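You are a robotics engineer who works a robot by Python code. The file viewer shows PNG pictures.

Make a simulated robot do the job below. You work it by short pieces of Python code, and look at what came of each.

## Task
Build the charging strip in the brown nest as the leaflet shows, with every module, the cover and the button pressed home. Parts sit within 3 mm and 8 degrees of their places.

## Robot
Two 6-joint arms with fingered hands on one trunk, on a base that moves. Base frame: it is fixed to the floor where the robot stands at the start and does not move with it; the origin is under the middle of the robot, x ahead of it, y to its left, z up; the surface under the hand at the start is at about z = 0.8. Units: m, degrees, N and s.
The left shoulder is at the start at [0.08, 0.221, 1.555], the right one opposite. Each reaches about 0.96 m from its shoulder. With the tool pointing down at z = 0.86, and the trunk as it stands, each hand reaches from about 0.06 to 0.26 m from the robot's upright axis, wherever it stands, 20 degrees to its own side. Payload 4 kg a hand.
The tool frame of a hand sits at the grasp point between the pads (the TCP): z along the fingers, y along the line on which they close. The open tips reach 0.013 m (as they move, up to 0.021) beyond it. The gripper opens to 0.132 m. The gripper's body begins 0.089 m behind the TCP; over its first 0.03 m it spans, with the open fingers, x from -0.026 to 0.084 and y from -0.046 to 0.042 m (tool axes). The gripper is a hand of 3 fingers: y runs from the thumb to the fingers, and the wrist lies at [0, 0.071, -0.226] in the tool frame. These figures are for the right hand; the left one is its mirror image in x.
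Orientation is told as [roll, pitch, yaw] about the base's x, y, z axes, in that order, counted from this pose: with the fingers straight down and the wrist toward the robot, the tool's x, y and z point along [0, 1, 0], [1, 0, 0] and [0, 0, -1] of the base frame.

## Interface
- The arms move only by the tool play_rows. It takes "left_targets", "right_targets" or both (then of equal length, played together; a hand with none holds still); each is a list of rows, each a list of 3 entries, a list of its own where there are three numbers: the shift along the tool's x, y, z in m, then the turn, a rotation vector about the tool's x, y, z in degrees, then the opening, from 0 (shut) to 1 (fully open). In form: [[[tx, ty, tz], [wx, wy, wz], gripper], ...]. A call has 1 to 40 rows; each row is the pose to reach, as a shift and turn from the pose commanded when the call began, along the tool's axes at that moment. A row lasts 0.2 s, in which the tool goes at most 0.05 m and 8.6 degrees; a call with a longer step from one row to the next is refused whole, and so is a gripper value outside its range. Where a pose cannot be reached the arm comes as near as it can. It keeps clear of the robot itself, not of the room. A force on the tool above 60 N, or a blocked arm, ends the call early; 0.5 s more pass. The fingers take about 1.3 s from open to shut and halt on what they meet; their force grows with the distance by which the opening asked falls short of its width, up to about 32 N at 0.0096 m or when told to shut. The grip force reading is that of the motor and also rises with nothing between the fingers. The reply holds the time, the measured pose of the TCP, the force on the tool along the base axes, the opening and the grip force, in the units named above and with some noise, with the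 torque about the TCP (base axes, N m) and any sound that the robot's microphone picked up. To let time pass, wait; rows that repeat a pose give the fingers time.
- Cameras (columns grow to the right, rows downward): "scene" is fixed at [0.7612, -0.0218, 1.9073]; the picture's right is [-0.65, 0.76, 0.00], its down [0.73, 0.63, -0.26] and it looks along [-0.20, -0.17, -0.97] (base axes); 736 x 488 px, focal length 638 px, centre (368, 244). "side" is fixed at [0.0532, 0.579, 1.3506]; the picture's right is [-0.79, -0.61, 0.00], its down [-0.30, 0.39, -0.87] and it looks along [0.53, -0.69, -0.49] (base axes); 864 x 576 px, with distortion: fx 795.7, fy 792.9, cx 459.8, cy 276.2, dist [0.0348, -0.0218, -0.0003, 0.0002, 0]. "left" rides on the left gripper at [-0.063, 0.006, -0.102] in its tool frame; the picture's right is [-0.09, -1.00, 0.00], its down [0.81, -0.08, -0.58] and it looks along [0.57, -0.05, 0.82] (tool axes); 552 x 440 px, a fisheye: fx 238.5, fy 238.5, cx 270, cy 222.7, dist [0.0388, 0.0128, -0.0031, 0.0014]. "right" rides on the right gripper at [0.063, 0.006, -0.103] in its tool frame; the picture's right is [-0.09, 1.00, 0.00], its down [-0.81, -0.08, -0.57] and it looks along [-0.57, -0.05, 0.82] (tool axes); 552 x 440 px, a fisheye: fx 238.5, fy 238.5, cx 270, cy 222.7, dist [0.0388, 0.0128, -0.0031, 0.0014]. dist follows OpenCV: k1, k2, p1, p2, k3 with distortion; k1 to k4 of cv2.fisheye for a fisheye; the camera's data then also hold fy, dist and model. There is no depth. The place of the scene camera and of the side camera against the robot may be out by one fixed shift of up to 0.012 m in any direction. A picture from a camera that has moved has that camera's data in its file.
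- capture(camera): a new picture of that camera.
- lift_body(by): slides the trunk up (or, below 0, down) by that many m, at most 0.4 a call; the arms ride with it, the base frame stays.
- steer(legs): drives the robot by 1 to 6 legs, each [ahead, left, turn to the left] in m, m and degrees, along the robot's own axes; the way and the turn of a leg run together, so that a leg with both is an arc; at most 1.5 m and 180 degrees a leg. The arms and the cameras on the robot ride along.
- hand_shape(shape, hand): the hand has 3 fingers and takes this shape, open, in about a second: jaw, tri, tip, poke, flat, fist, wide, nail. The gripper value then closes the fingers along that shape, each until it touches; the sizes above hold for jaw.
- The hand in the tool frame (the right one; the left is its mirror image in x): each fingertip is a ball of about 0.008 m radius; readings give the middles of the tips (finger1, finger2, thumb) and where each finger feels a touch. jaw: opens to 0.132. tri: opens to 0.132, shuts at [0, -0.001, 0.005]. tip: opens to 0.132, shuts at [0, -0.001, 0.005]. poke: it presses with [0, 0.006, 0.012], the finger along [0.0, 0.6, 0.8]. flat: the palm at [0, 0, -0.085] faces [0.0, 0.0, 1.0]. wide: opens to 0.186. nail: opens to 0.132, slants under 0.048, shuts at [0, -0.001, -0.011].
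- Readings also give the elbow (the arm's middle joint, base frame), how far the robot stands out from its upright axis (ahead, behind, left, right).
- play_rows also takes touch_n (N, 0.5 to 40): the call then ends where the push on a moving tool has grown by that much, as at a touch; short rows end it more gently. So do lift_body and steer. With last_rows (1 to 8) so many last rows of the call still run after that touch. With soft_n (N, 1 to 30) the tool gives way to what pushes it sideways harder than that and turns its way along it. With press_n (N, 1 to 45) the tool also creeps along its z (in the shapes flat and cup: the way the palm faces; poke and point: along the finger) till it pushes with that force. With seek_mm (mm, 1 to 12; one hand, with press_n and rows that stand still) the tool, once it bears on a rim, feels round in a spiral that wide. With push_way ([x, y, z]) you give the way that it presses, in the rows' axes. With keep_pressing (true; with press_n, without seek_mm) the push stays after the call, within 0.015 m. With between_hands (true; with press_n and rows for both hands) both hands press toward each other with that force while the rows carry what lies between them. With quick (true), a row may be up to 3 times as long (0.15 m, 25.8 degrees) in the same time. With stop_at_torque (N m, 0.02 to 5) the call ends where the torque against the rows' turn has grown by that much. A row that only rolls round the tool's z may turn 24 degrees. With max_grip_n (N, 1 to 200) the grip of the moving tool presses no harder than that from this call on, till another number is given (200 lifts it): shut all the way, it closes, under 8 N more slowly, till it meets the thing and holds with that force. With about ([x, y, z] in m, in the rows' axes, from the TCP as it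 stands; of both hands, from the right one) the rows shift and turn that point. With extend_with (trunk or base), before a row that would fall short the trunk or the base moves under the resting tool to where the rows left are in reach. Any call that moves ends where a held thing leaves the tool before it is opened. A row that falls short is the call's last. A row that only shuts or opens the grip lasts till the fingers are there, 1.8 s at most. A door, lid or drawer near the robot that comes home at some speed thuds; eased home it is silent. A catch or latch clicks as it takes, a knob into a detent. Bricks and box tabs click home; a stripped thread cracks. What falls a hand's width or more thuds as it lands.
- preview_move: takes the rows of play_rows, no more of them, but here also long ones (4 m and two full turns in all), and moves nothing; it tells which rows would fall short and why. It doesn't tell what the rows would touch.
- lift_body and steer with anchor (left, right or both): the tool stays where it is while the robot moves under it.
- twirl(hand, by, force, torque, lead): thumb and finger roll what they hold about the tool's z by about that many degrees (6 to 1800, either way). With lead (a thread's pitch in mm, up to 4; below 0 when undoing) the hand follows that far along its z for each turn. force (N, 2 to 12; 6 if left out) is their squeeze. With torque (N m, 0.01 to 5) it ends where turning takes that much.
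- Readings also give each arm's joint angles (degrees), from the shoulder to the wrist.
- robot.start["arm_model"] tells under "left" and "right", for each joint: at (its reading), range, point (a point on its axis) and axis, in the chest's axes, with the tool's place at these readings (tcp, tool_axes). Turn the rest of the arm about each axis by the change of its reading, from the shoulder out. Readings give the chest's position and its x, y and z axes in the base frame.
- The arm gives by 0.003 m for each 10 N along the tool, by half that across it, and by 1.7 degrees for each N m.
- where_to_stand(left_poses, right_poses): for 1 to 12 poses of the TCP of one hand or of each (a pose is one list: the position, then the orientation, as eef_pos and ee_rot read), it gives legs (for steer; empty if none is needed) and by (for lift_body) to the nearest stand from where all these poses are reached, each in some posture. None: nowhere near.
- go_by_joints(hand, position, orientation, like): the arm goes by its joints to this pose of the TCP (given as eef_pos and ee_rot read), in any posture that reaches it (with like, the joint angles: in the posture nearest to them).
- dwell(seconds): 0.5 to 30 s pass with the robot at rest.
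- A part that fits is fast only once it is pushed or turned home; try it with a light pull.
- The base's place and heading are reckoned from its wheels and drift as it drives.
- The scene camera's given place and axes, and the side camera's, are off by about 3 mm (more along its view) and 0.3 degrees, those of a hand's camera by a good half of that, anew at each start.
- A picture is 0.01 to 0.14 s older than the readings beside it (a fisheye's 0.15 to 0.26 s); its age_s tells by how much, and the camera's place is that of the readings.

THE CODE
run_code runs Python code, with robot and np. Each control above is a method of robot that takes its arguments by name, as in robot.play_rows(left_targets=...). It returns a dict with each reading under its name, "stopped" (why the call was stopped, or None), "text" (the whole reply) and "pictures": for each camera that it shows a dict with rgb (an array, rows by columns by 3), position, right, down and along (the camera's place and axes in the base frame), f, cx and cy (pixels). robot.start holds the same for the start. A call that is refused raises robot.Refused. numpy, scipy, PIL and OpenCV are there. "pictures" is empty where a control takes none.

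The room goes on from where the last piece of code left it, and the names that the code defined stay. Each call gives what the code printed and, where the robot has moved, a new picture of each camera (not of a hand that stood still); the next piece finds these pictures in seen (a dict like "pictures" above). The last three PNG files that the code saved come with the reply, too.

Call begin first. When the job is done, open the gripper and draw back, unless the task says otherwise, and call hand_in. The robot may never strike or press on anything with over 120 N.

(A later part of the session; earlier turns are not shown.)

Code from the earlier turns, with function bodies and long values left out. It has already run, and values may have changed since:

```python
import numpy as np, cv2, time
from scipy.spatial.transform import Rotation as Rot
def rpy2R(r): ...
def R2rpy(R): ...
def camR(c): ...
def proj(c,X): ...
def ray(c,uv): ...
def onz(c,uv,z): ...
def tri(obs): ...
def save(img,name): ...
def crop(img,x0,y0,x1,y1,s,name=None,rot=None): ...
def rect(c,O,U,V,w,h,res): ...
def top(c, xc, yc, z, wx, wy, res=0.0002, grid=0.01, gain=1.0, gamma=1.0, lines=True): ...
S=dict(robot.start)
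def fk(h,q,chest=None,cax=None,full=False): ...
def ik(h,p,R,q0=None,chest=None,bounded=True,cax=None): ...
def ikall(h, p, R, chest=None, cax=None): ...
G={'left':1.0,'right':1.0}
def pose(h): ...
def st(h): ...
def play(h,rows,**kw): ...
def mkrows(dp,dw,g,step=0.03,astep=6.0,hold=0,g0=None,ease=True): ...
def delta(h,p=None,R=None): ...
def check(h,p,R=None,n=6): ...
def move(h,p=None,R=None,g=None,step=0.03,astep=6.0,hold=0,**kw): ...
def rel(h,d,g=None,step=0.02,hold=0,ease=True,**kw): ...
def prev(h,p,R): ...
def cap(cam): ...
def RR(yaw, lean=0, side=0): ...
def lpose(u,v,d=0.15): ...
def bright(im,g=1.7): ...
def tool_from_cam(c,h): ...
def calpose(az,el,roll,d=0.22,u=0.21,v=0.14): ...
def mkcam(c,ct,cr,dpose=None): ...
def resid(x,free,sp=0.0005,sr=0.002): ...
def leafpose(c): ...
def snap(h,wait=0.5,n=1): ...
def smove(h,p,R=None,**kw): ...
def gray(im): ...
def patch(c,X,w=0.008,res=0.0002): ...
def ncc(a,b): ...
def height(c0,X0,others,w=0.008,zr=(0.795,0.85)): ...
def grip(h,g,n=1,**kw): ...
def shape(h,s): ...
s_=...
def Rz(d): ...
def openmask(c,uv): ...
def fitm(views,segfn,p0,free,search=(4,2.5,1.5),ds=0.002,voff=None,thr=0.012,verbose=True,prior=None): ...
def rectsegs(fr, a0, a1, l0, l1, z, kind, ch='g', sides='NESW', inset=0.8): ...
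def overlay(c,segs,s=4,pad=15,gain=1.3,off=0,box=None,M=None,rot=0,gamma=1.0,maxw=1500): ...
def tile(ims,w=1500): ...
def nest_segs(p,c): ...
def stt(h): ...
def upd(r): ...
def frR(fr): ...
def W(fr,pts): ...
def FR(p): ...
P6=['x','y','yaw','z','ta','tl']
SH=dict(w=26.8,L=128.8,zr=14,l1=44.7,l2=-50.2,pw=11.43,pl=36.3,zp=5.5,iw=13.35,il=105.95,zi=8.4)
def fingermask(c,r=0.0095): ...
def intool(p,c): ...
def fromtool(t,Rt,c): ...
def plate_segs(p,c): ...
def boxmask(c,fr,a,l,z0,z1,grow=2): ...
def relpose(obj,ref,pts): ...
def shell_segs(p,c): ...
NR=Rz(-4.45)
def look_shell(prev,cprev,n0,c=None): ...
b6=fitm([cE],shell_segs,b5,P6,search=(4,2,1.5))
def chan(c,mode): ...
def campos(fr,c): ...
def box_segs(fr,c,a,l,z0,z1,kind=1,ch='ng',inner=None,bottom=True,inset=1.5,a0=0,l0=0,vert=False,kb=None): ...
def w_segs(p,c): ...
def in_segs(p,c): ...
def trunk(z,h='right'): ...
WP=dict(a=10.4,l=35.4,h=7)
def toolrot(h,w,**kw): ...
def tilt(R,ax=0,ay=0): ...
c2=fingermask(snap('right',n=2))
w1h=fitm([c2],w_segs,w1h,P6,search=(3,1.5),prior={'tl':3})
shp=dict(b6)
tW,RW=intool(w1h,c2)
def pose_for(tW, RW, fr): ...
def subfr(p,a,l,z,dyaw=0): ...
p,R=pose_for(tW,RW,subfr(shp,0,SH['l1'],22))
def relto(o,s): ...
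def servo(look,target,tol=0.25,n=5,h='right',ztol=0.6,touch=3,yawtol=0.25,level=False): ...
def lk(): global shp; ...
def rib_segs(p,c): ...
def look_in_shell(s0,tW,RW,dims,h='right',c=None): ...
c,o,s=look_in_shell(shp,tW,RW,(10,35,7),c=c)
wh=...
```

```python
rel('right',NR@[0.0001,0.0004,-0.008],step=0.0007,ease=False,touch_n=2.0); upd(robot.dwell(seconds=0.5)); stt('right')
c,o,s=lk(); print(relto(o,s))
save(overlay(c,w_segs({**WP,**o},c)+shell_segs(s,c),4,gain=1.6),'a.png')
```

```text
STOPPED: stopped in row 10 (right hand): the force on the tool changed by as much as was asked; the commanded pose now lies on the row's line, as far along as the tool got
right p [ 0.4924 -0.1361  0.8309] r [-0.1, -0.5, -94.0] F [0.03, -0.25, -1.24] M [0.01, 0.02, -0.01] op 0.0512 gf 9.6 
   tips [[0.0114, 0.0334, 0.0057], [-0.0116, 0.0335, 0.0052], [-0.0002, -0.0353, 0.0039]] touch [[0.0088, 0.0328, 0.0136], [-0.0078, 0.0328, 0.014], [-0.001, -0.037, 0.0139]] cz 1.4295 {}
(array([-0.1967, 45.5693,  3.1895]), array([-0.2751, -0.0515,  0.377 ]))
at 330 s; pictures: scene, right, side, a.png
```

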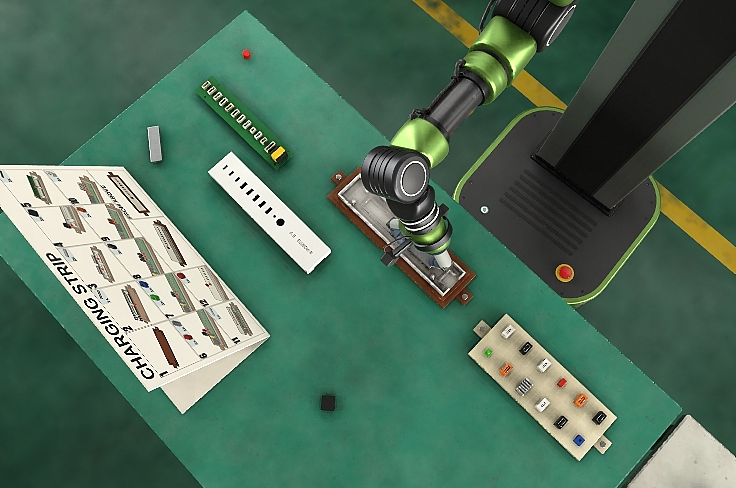

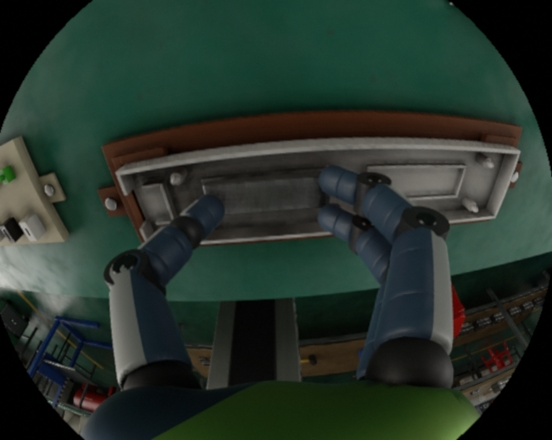

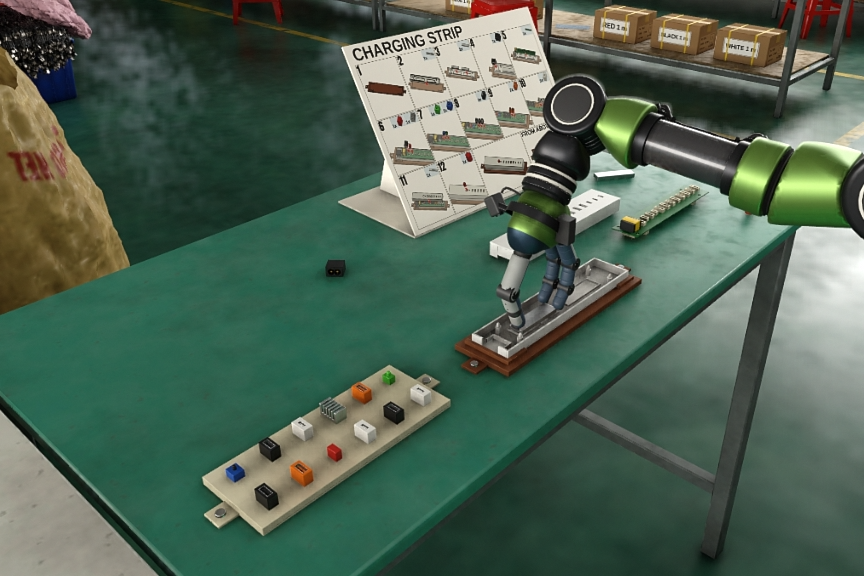

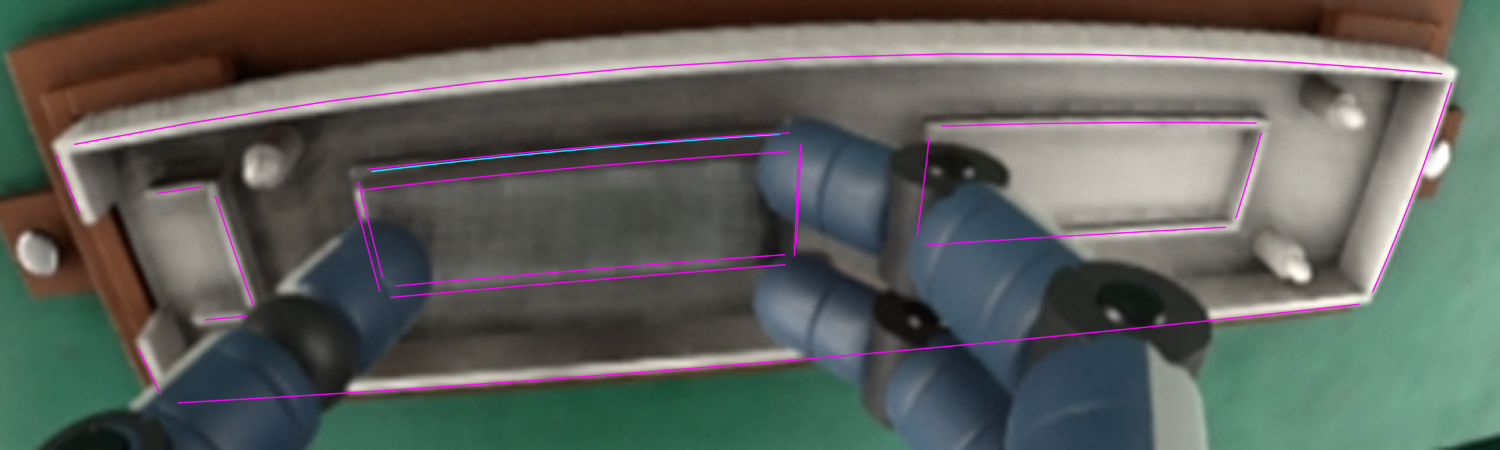

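```python
rel('right',[0,0,-0.0005],hold=1)
grip('right',0.45,1); upd(robot.dwell(seconds=0.5)); stt('right')
rel('right',[0,0,0.025],step=0.005)
grip('right',1.0)
rel('right',NR@[-0.05,0,0])
c=fingermask(snap('right',n=3)); s=fitm([c],shell_segs,shp,['x','y','yaw','z'],search=(5,2.5,1.5))
def otop(c,s,a,l,z,wa,wl,res=0.1,gain=1.5):
    fr=FR(s); R=frR(fr); O=W(fr,[a+wa/2,l+wl/2,z])
    return bright(rect(c,O,-R[:,1],-R[:,0],wl/1000,wa/1000,res/1000),gain).astype(np.uint8)
save(otop(c,s,0,60,7,60,150),'a.png')
```

```text
right p [ 0.4923 -0.1362  0.8304] r [-0.1, -0.4, -94.0] F [-0.17, 0.42, 0.57] M [0.02, -0.01, -0.01] op 0.0608 gf 0.1 
   tips [[0.0118, 0.0369, 0.0051], [-0.012, 0.037, 0.0054], [0.0005, -0.0399, 0.0054]] touch [None, None, [0.0003, -0.037, 0.0127]] cz 1.4295 {}
{'x': 488.99, 'y': -180.38, 'yaw': -4.32, 'z': 808.65} n [421] med 0.12
at 337 s; pictures: scene, right, side, a.png
```

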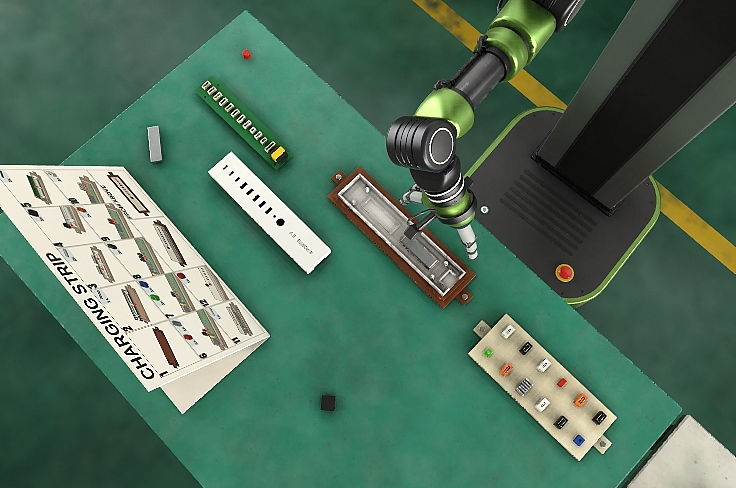

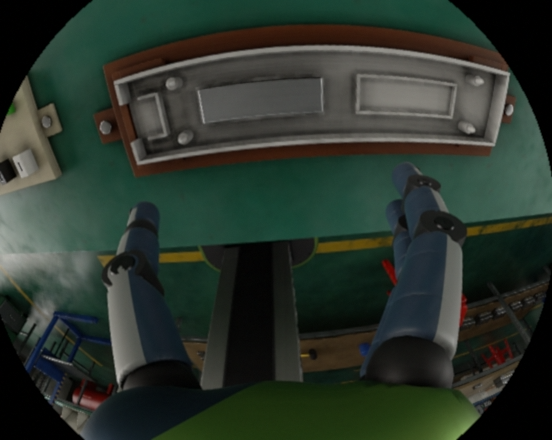

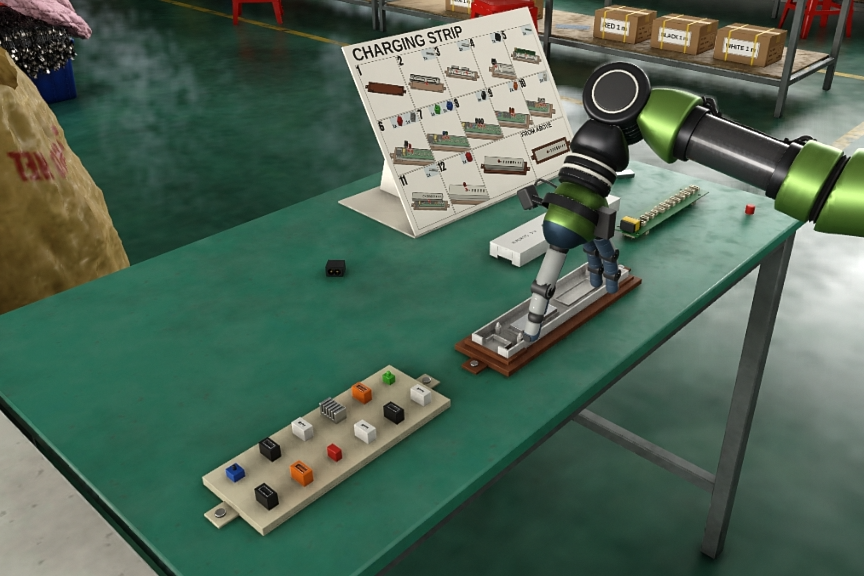

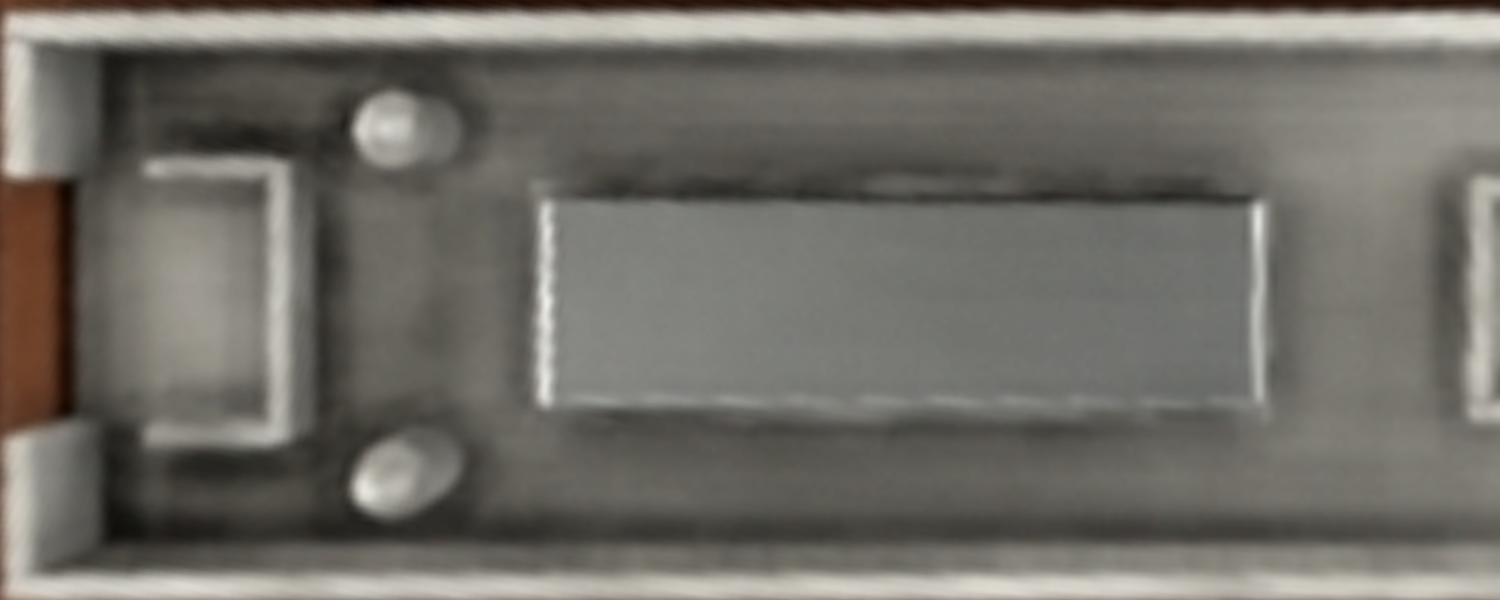

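```python
PV=[(c,s)]
for p,R in [([0.47,-0.26,0.86],RR(-94)),([0.50,-0.09,0.865],RR(-94)),([0.50,-0.12,0.87],RR(-94,-25)),([0.49,-0.26,0.87],RR(-94,-25))]:
    try: smove('right',p,R)
    except RuntimeError as e: print(e); continue
    c=fingermask(snap('right',n=3)); s=fitm([c],shell_segs,shp,['x','y','yaw','z'],search=(5,2.5,1.5)); PV.append((c,s))
def incam(c,s):
    # camera expressed in the object's frame (object at origin)
    R=frR(FR(s)); d=dict(c); d['position']=R.T@(c['position']-W(FR(s),[0,0,0]))
    for k in('right','down','along'): d[k]=R.T@c[k]
    d['tp']=R.T@(c['tp']-W(FR(s),[0,0,0])); d['tR']=R.T@c['tR']
    return d
PO=[incam(c,s) for c,s in PV]
wf=fitm(PO,lambda p,c:rectsegs(FR(p),-9.6,9.6,-34.6,34.6,0,2,sides='NS',inset=1)+rectsegs(FR(p),-10,10,-35,35,0,0,sides='EW',inset=2),dict(x=0,y=45,yaw=0,z=10,ta=0,tl=0),['x','y','z','yaw','ta'],search=(2,1.5))
ims=[]
for c in PO:
    for l in (94,-99):
        for a in (17,-17):
            X=np.array([a,l,9])/1000; uv=proj(c,X)
            if 15<uv[0]<537 and 15<uv[1]<370 and not c['mask'][int(uv[1]),int(uv[0])] and np.linalg.norm(c['position']-X)<0.19:
                segs=[(np.array([a,l,0])/1000,np.array([a,l,20])/1000)]+[(np.array([a,l-1,z])/1000,np.array([a,l+1,z])/1000) for z in (0,5,10,15,20)]
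                ims.append(overlay(c,segs,8,box=(int(uv[0])-15,int(uv[1])-15,int(uv[0])+15,int(uv[1])+15)))
save(tile(ims),'a.png')
```

```text
{'x': 488.87, 'y': -179.71, 'yaw': -4.38, 'z': 808.27} n [430] med 0.19 
{'x': 489.31, 'y': -179.73, 'yaw': -4.27, 'z': 807.89} n [382] med 0.16 
{'x': 488.86, 'y': -181.21, 'yaw': -4.17, 'z': 808.51} n [411] med 0.17 
unreachable [  12.3   19.7    0.    74.4   39.5 -115.   103.2] 11.047789608109317 right hand would fall short: row 6, 7 (row 6: joint 5 at its end (1 is at the shoulder); short by 0.02 m and 0.0 degrees; the last pose is in reach with the trunk moved by 0.05 m; with extend_with the robot looks for a place from which the rows are in reach)
right fingertips at the last pose, as now bent (base frame): [[0.495, -0.333, 0.862], [0.473, -0.332, 0.872], [0.493, -0.184, 0.863]]
{'x': -0.13, 'y': 44.87, 'z': 10.26, 'yaw': -0.32, 'ta': 0.33} n [73, 82, 82, 82] med 0.33
at 345 s; pictures: scene, right, side, a.png
```

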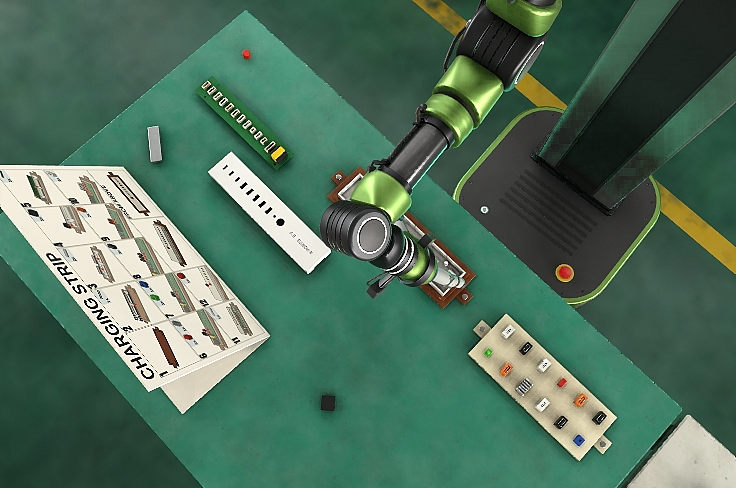

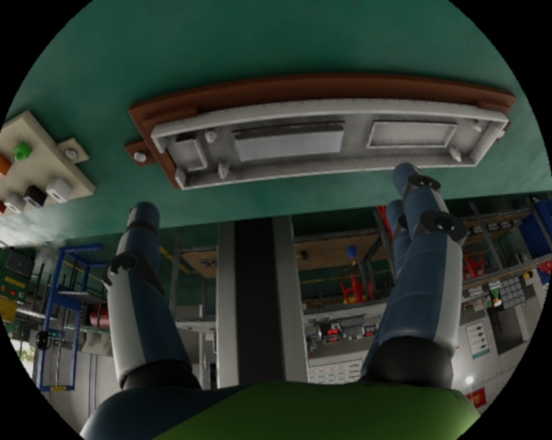

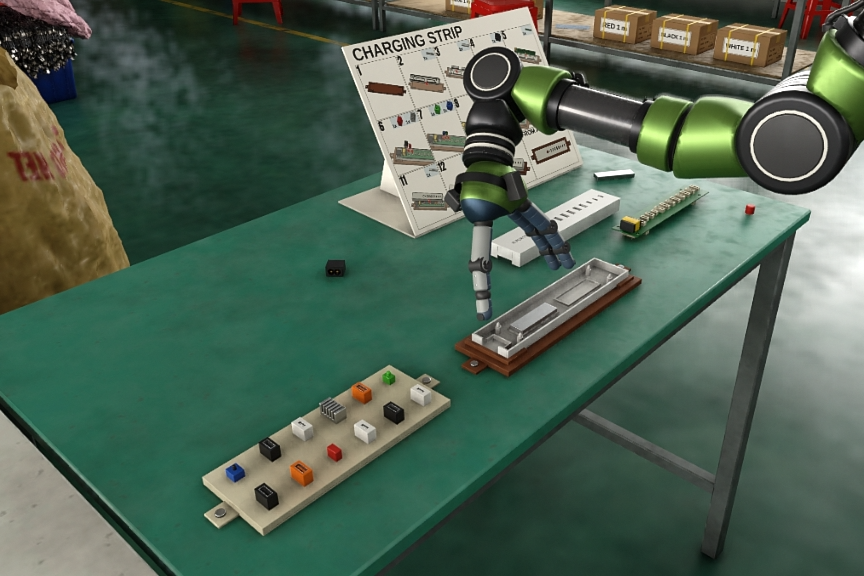

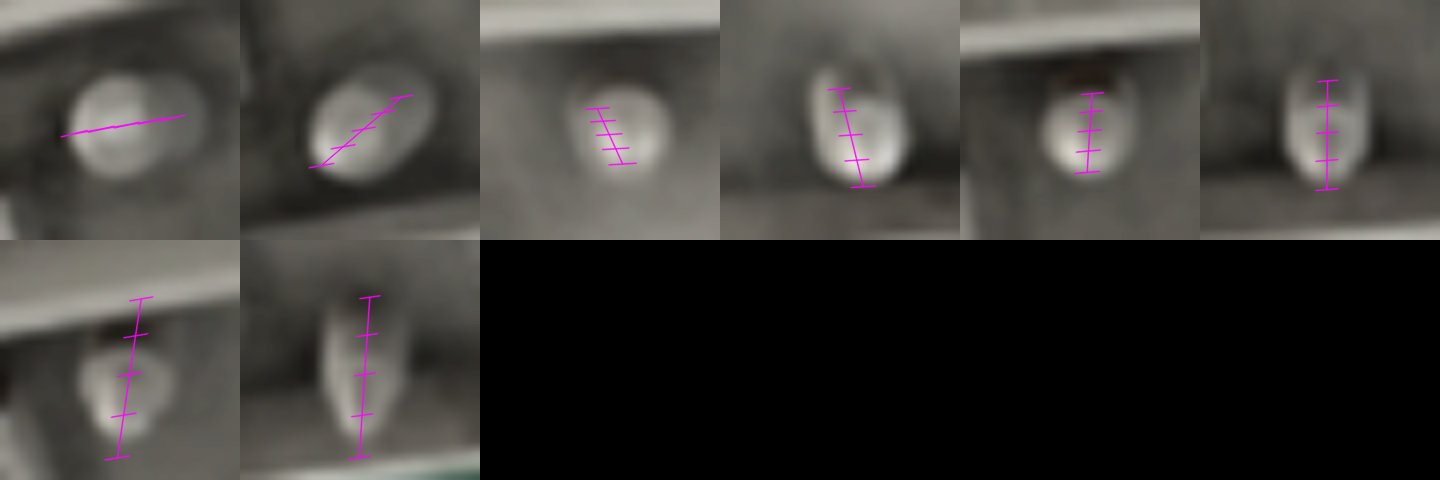

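```python
smove('right',[0.52,-0.14,0.89],RR(-94))
tests=[('w2',(0.653,-0.639,0.815),50.6,[25,35,0,40,-30,-80,-60]),('w2up',(0.653,-0.639,0.85),50.6,[25,35,0,40,-30,-80,-60]),('pB',(0.486,-0.23,0.85),85.6,[-30,10,0,80,-35,-100,-70]),('inl',(0.792,-0.084,0.815),126,[-30,40,0,40,-35,-60,-100]),('inlP',(0.499,-0.061,0.85),85.6,[-45,10,0,80,-35,-100,-60]),
('brd',(0.52,-0.445,0.83),-4.5,[10,20,0,50,0,-110,0]),('brdup',(0.52,-0.445,0.86),-4.5,[10,20,0,50,0,-110,0]),('brdP',(0.497,-0.092,0.835),-4.4,[-40,20,0,50,20,-100,30]),('brdPup',(0.497,-0.092,0.86),-4.4,[-40,20,0,50,20,-100,30])]
for bx,by in [(0.08,-0.15),(0.05,-0.2),(0.1,-0.1)]:
    print(bx,by)
    for nm,p,yaw,q0 in tests:
        ok=[cz for cz in [1.34,1.38,1.42,1.46,1.50,1.53,1.56,1.58] if ik('right',np.array(p),RR(yaw),q0,chest=[0.005+bx,by,cz])[1]<0.5]
        print('  ',nm,ok)
```

```text
0.08 -0.15
   w2 [1.34, 1.38, 1.42, 1.46]
   w2up [1.34, 1.38, 1.42, 1.46, 1.5]
   pB [1.5, 1.53, 1.56, 1.58]
   inl []
   inlP [1.5, 1.53, 1.56, 1.58]
   brd [1.56, 1.58]
   brdup [1.58]
   brdP [1.5, 1.53, 1.56, 1.58]
   brdPup [1.53, 1.56, 1.58]
0.05 -0.2
   w2 [1.34, 1.38, 1.42]
   w2up [1.34, 1.38, 1.42, 1.46]
   pB [1.5, 1.53, 1.56, 1.58]
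   inl []
   inlP [1.46, 1.5]
   brd [1.53, 1.56, 1.58]
   brdup [1.56, 1.58]
   brdP [1.46, 1.5, 1.53]
   brdPup [1.5, 1.53]
0.1 -0.1
   w2 [1.34, 1.38, 1.42, 1.46]
   w2up [1.34, 1.38, 1.42, 1.46, 1.5]
   pB [1.46, 1.5, 1.53, 1.56, 1.58]
   inl [1.34]
   inlP [1.5, 1.53, 1.56, 1.58]
   brd [1.56, 1.58]
   brdup [1.58]
   brdP [1.53, 1.56, 1.58]
   brdPup [1.53, 1.56, 1.58]
at 347 s; pictures: scene, right, side
```

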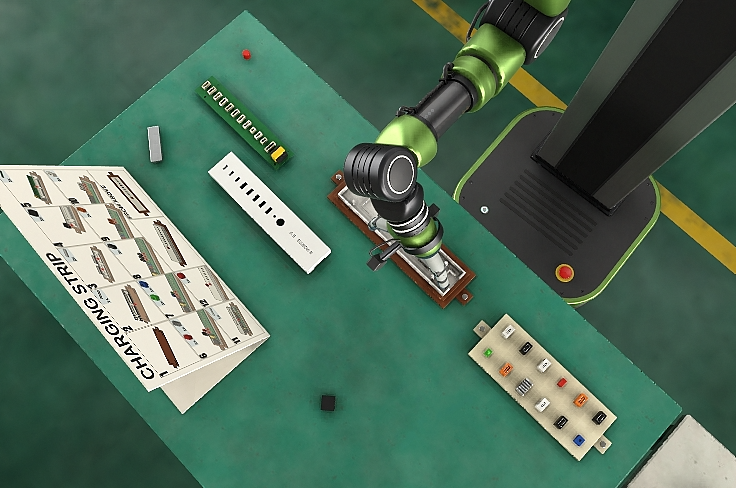

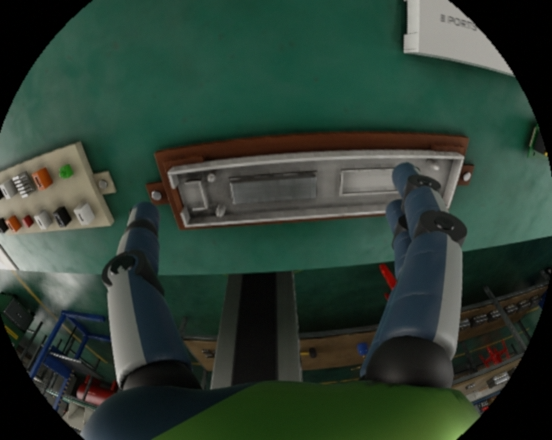

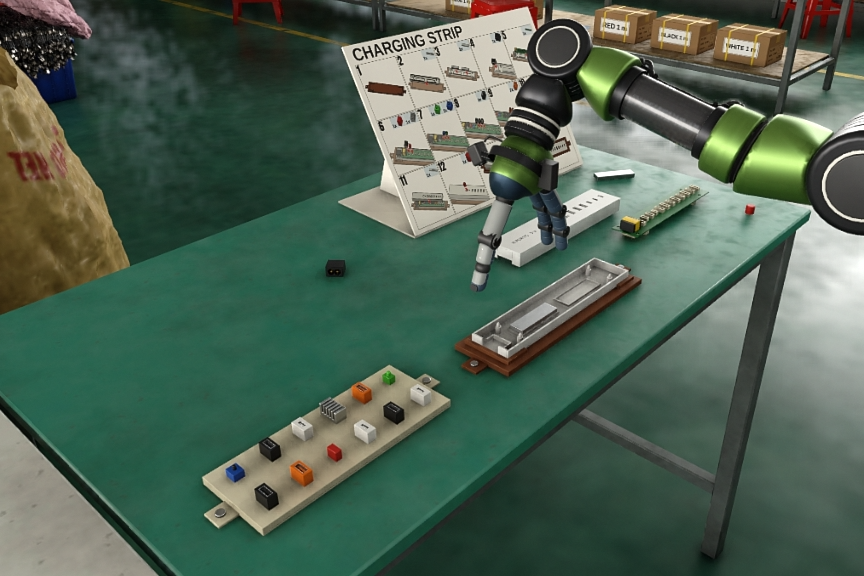

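```python
trunk(1.55)
smove('right',[0.53,-0.18,0.88],RR(-20,15))
smove('right',[0.52,-0.2,0.89],RR(60,10)); st('right')
r=upd(robot.steer(legs=[[0.05,-0.20,0]])); print(r['stopped'],S['robot x, y, heading'],S['chest position']); st('right')
```

```text
right p [ 0.5185 -0.2003  0.8897] r [-8.8, -5.1, 60.6] F [0.2, 0.3, 0.0] M [0.0, -0.03, 0.01] op 0.1316 gf 0.1 q [-10.6, 9.7, 0.0, 75.4, -31.6, -101.8, -48.4] stop None cz 1.5512
None [0.0492, -0.1995, -0.3] [0.0527, -0.1968, 1.5495]
right p [ 0.5685 -0.4022  0.8903] r [-8.8, -4.9, 60.4] F [0.5, -0.1, 0.6] M [0.01, -0.01, 0.02] op 0.1316 gf 0.0 q [-10.6, 9.7, 0.0, 75.3, -31.7, -101.8, -48.4] stop None cz 1.5495
at 360 s; pictures: scene, right, left, side
```

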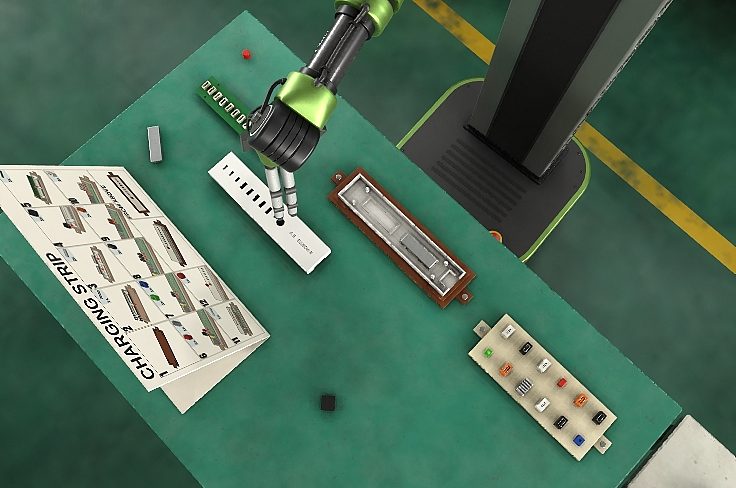

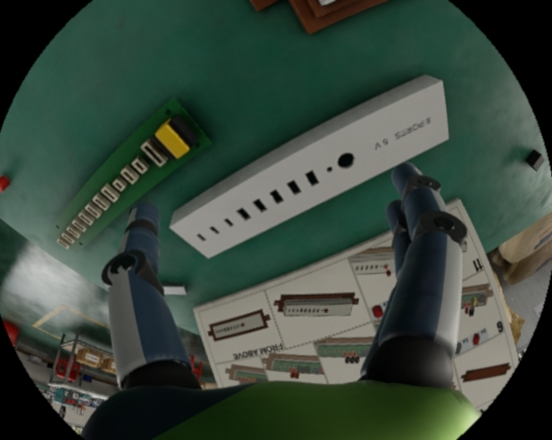

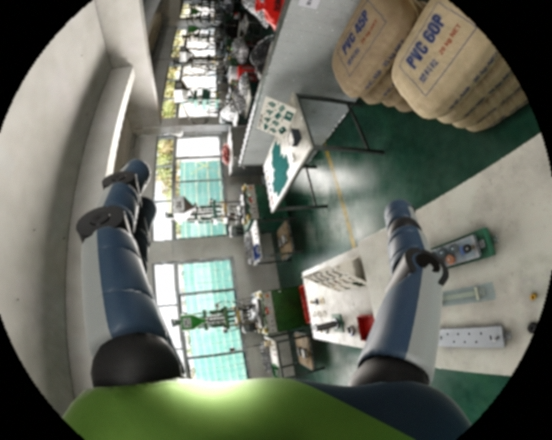

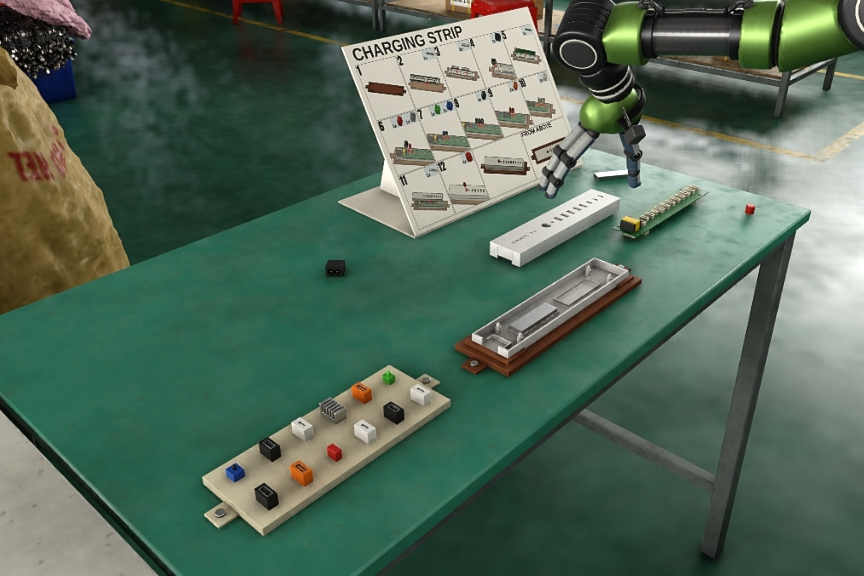

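```python
smove('right',[0.61,-0.58,0.885],RR(70,5),g=0.62)
trunk(1.42)
smove('right',[0.653,-0.639,0.85],RR(50.6),touch_n=4); st('right')
c=fingermask(snap('right',n=2))
WP=dict(a=10.4,l=35.4,h=8)
w2=fitm([c],w_segs,dict(x=653,y=-639,yaw=-39.4,z=801,**WP),['x','y','yaw'],search=(8,4,1.5))
save(overlay(c,w_segs(w2,c),4),'a.png')
```

```text
right p [ 0.6519 -0.639   0.8504] r [-0.2, 0.1, 50.7] F [-0.1, 0.7, 0.3] M [0.02, 0.0, 0.0] op 0.0812 gf 0.1 q [15.8, 35.6, 0.0, 50.8, -37.0, -101.6, -69.4] stop None cz 1.4194
{'x': 650.71, 'y': -642.06, 'yaw': -39.22} n [82] med 0.12
at 369 s; pictures: scene, right, left, side, a.png
```

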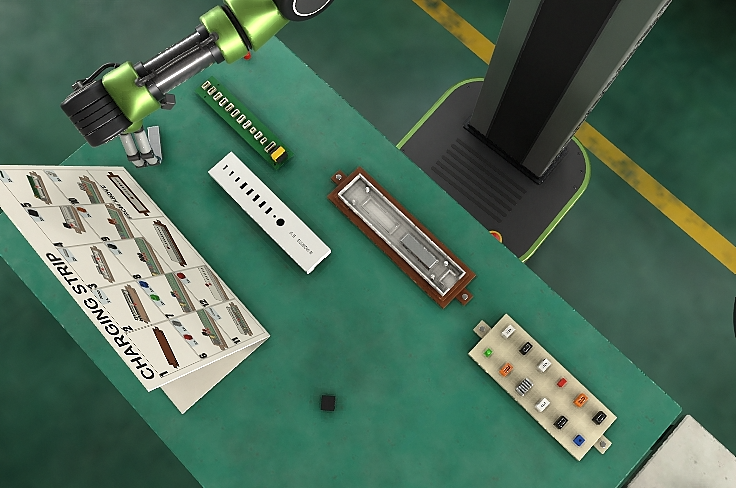

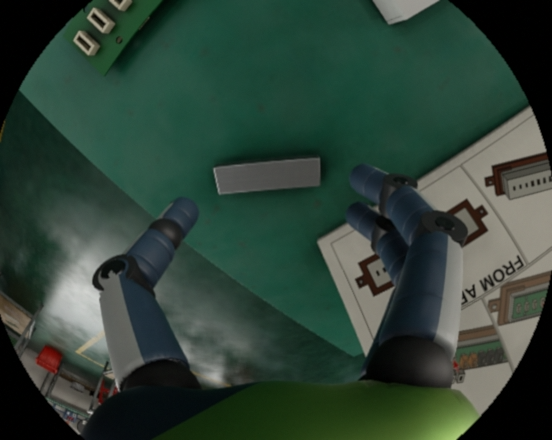

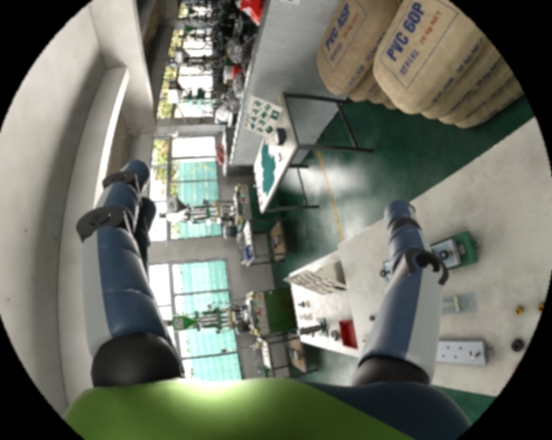

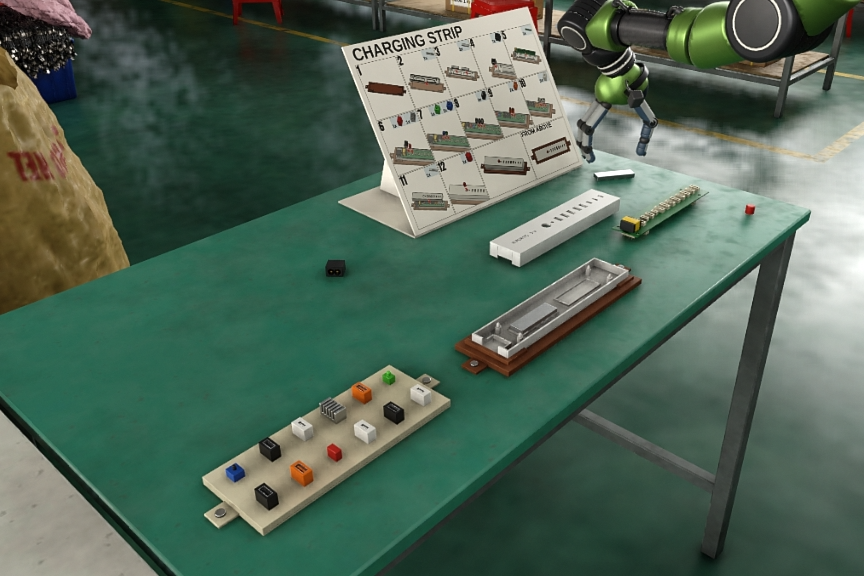

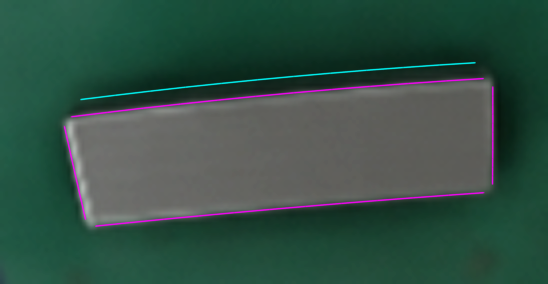

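```python
def tool_servo(fitfn,target,tol=0.3,n=3,h='right'):
    # bring the object's origin to target (tool x,y in mm) by horizontal moves
    for i in range(n+1):
        c,o=fitfn(); t=intool(o,c)[0]*1000; e=t[:2]-np.array(target); print('  in tool',t.round(2),'yaw',round(o['yaw'],2),round(R2rpy(c['tR'])[2],2))
        if np.abs(e).max()<tol or i==n: return c,o
        d=c['tR']@np.r_[e,0]/1000; d[2]=0; rel(h,d,hold=1)
Rg=tilt(RR(w2['yaw']+90),ax=-0.5)
smove('right',np.array([w2['x'],w2['y'],829])/1000+Rg@[0,0.002,0],Rg,g=0.45,step=0.008,touch_n=3)
def fw():
    global w2
    c=fingermask(snap('right',n=2)); w2=fitm([c],w_segs,w2,['x','y','yaw'],search=(4,2,1.5),verbose=False); return c,w2
c,o=tool_servo(fw,(0,-2.2))
rel('right',[0,0,-0.011],step=0.0008,ease=False,touch_n=3.5); upd(robot.dwell(seconds=0.5)); stt('right')
c,o=fw(); print(intool(o,c)[0]*1000)
```

```text
in tool [-0.36 -2.49 26.78] yaw -39.22 50.63
  in tool [ 0.05 -1.65 27.29] yaw -39.37 50.52
  in tool [-0.23 -1.98 27.28] yaw -39.32 50.52
STOPPED: stopped in row 14 (right hand): the force on the tool changed by as much as was asked; the commanded pose now lies on the row's line, as far along as the tool got
right p [ 0.6531 -0.6407  0.8197] r [0.3, -0.4, 50.7] F [0.49, -0.35, 1.61] M [-0.03, 0.03, -0.01] op 0.0589 gf 0.1 
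   tips [[0.0123, 0.0364, 0.0048], [-0.0114, 0.0371, 0.0051], [0.0004, -0.0395, 0.0038]] touch [None, None, [0.0005, -0.037, 0.0119]] cz 1.4193 {}
[ 0.1964 -2.8064 18.8832]
at 378 s; pictures: scene, right, side
```

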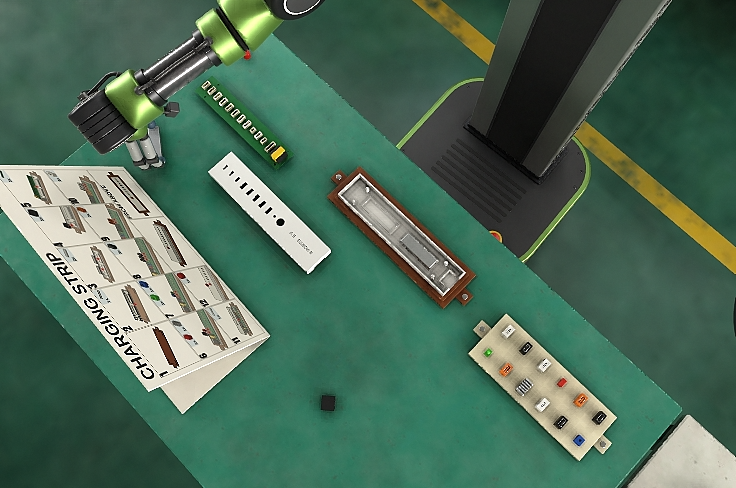

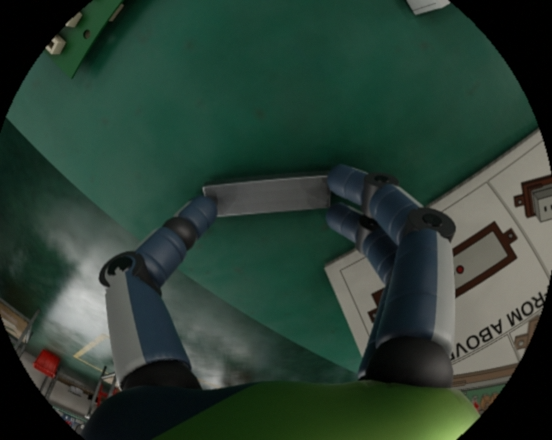

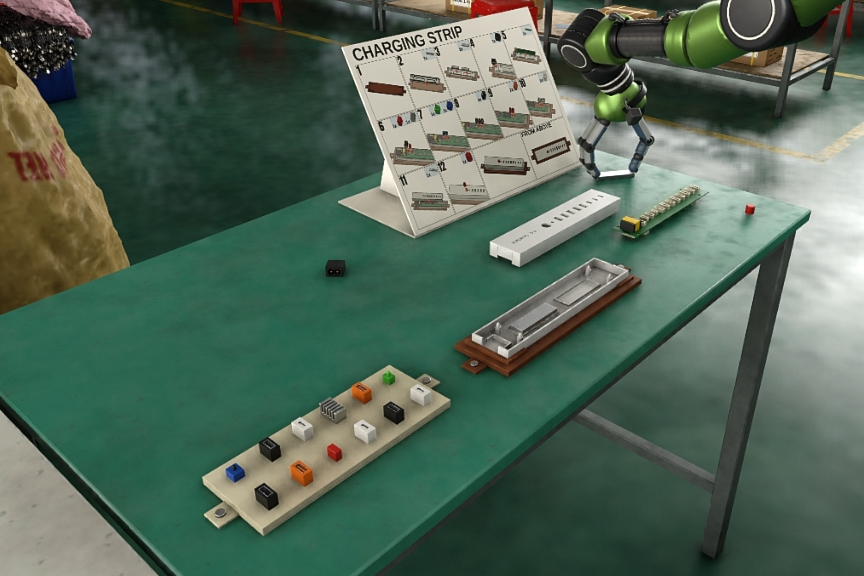

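```python
rel('right',[0,0,-0.0007],hold=1)
grip('right',0.0,1,max_grip_n=10); upd(robot.dwell(seconds=0.5)); stt('right')
rel('right',[0,0,0.008],step=0.002); upd(robot.dwell(seconds=2)); stt('right')
c=fingermask(snap('right',n=2))
w2h=fitm([c],w_segs,{**w2,'z':807,'ta':0,'tl':0},P6,search=(6,3,1.5),prior={'tl':1}); print(intool(w2h,c)[0]*1000)
save(overlay(c,w_segs(w2h,c),5,pad=40,gain=1.8),'a.png')
```

```text
right p [ 0.654  -0.6403  0.819 ] r [0.3, -0.5, 50.7] F [-0.43, -0.64, 4.0] M [-0.02, -0.03, -0.01] op 0.0506 gf 10.5 
   tips [[0.0125, 0.0327, 0.0049], [-0.0111, 0.0332, 0.0046], [-0.0001, -0.0337, 0.0038]] touch [[0.0091, 0.0328, 0.0145], [-0.0082, 0.0332, 0.0138], [0.0001, -0.0366, 0.013]] cz 1.4194 {}
right p [ 0.6542 -0.6405  0.8272] r [0.4, -0.5, 50.7] F [-0.03, 0.02, -0.72] M [-0.01, 0.0, -0.01] op 0.0506 gf 10.5 
   tips [[0.0125, 0.0327, 0.0049], [-0.0111, 0.0332, 0.0046], [-0.0001, -0.0337, 0.0038]] touch [[0.0088, 0.0341, 0.0144], [-0.0083, 0.0336, 0.0142], [0.0, -0.0358, 0.0145]] cz 1.4205 {}
{'x': 652.59, 'y': -642.08, 'yaw': -39.87, 'z': 807.11, 'ta': -1.23, 'tl': -0.0} n [55] med 0.11 
[ 0.085  -2.4279 20.0735]
at 385 s; pictures: scene, right, side, a.png
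```

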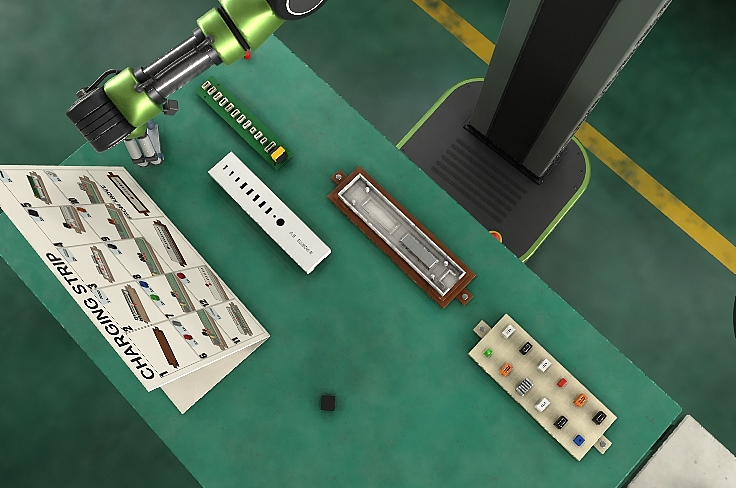

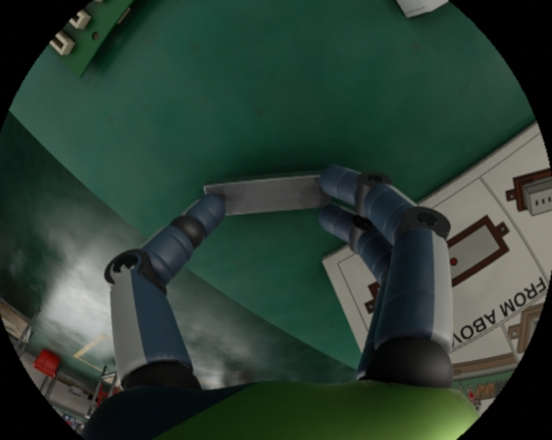

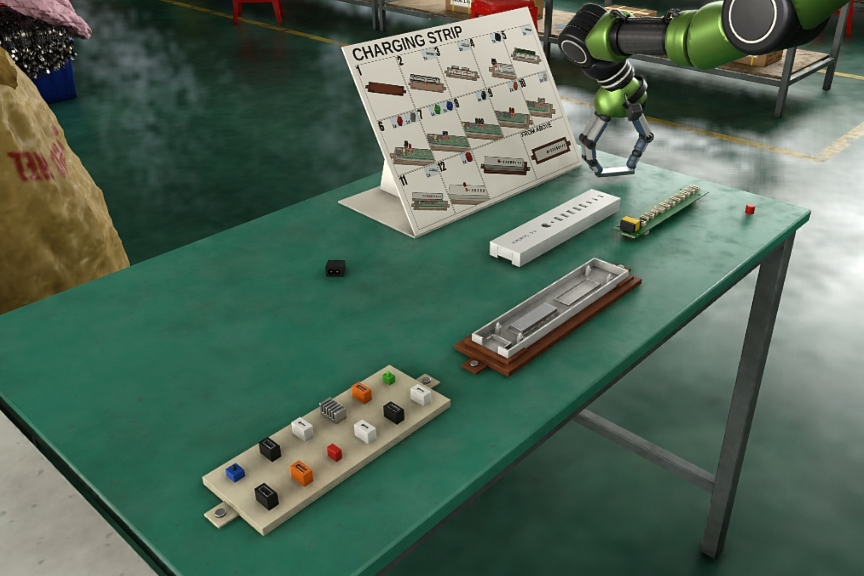

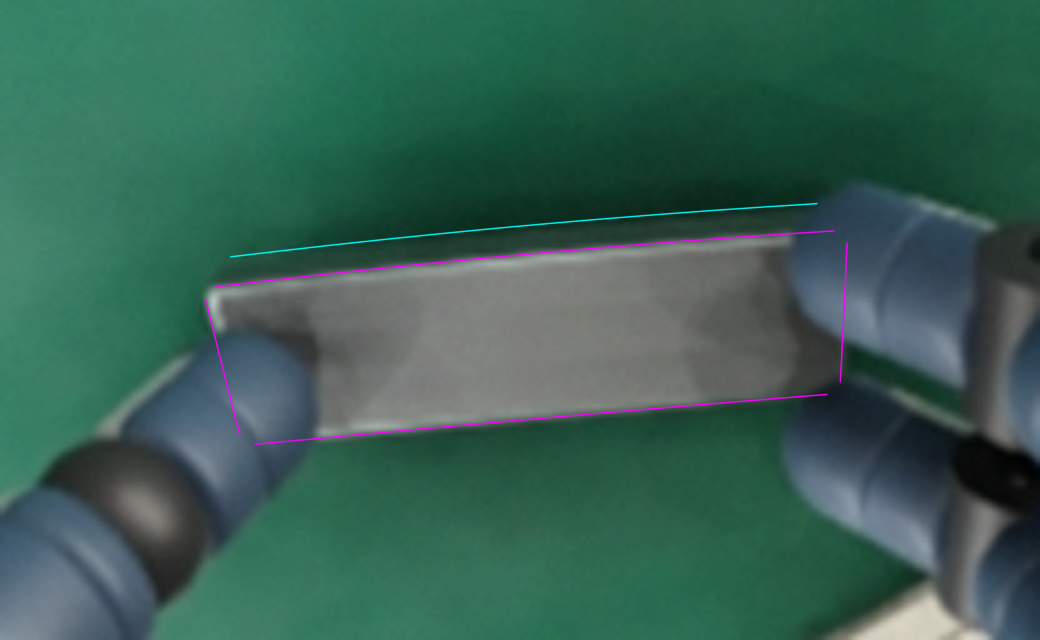

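```python
tW,RW=intool(w2h,c)
smove('right',[0.635,-0.62,0.857],step=0.008)
smove('right',[0.565,-0.52,0.857],tilt(RR(85.6),-0.5),step=0.012,astep=3)
trunk(1.53); stt('right')
shp.update(x=shp['x']-2,y=shp['y']-2)
p,R=pose_for(tW,RW,subfr(shp,0,SH['l2'],22))
smove('right',[0.55,-0.33,0.857],R,step=0.012,astep=3)
smove('right',p,R,step=0.01,astep=3); stt('right')
def rib_segs(p,c):
    s=shell_segs(p,c)[5:]
    return s[4:]   # pocket A now holds a weight
def look_in_shell(s0,tW,RW,dims,h='right',c=None,wide=5):
    if c is None: c=fingermask(snap(h,n=2))
    o=fromtool(tW,RW,c)
    c3=dict(c); c3['mask']=c['mask']|boxmask(c,FR(o),dims[0],dims[1],0,dims[2])|boxmask(c,subfr(s0,0,SH['l1'],2),12,37,0,8)
    s_=fitm([c3],shell_segs,s0,['x','y','yaw','z'],search=(wide,4,2.5,1.5),prior={'x':3,'y':3,'z':3},verbose=False)
    return c,o,s_
c,o,s=look_in_shell(shp,tW,RW,(10,35,8),wide=8); print(relto(o,s),s['_e'],FR(s))
save(overlay(c,w_segs({**WP,**o},c)+shell_segs(s,c),4,gain=1.6),'a.png')
```

```text
right p [ 0.5657 -0.5184  0.8569] r [-0.1, -0.5, 85.4] F [-0.4, 0.2, -0.8] M [0.01, 0.05, -0.01] op 0.0506 gf 10.2 
   tips [[0.0125, 0.0327, 0.0049], [-0.0111, 0.0332, 0.0046], [-0.0001, -0.0337, 0.0038]] touch [[0.0089, 0.0328, 0.0137], [-0.0088, 0.0336, 0.0141], [0.0003, -0.0365, 0.0139]] cz 1.5303 {}
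right p [ 0.4848 -0.229   0.8498] r [0.4, -1.8, 86.4] F [0.6, -0.8, -1.1] M [0.0, 0.02, 0.02] op 0.0506 gf 9.8 
   tips [[0.0125, 0.0327, 0.0049], [-0.0111, 0.0332, 0.0046], [-0.0001, -0.0337, 0.0038]] touch [[0.0092, 0.0336, 0.014], [-0.0081, 0.0335, 0.0137], [0.0002, -0.0373, 0.0145]] cz 1.5299 {}
(array([ -2.6708, -48.0024,  21.0421]), array([0.1569, 0.0567, 0.195 ])) 0.3024900612634828 (490.5761208318113, -183.07752782286983, -4.401507588711574, 808.6157740843734, 0, 0)
at 401 s; pictures: scene, right, left, side, a.png
```

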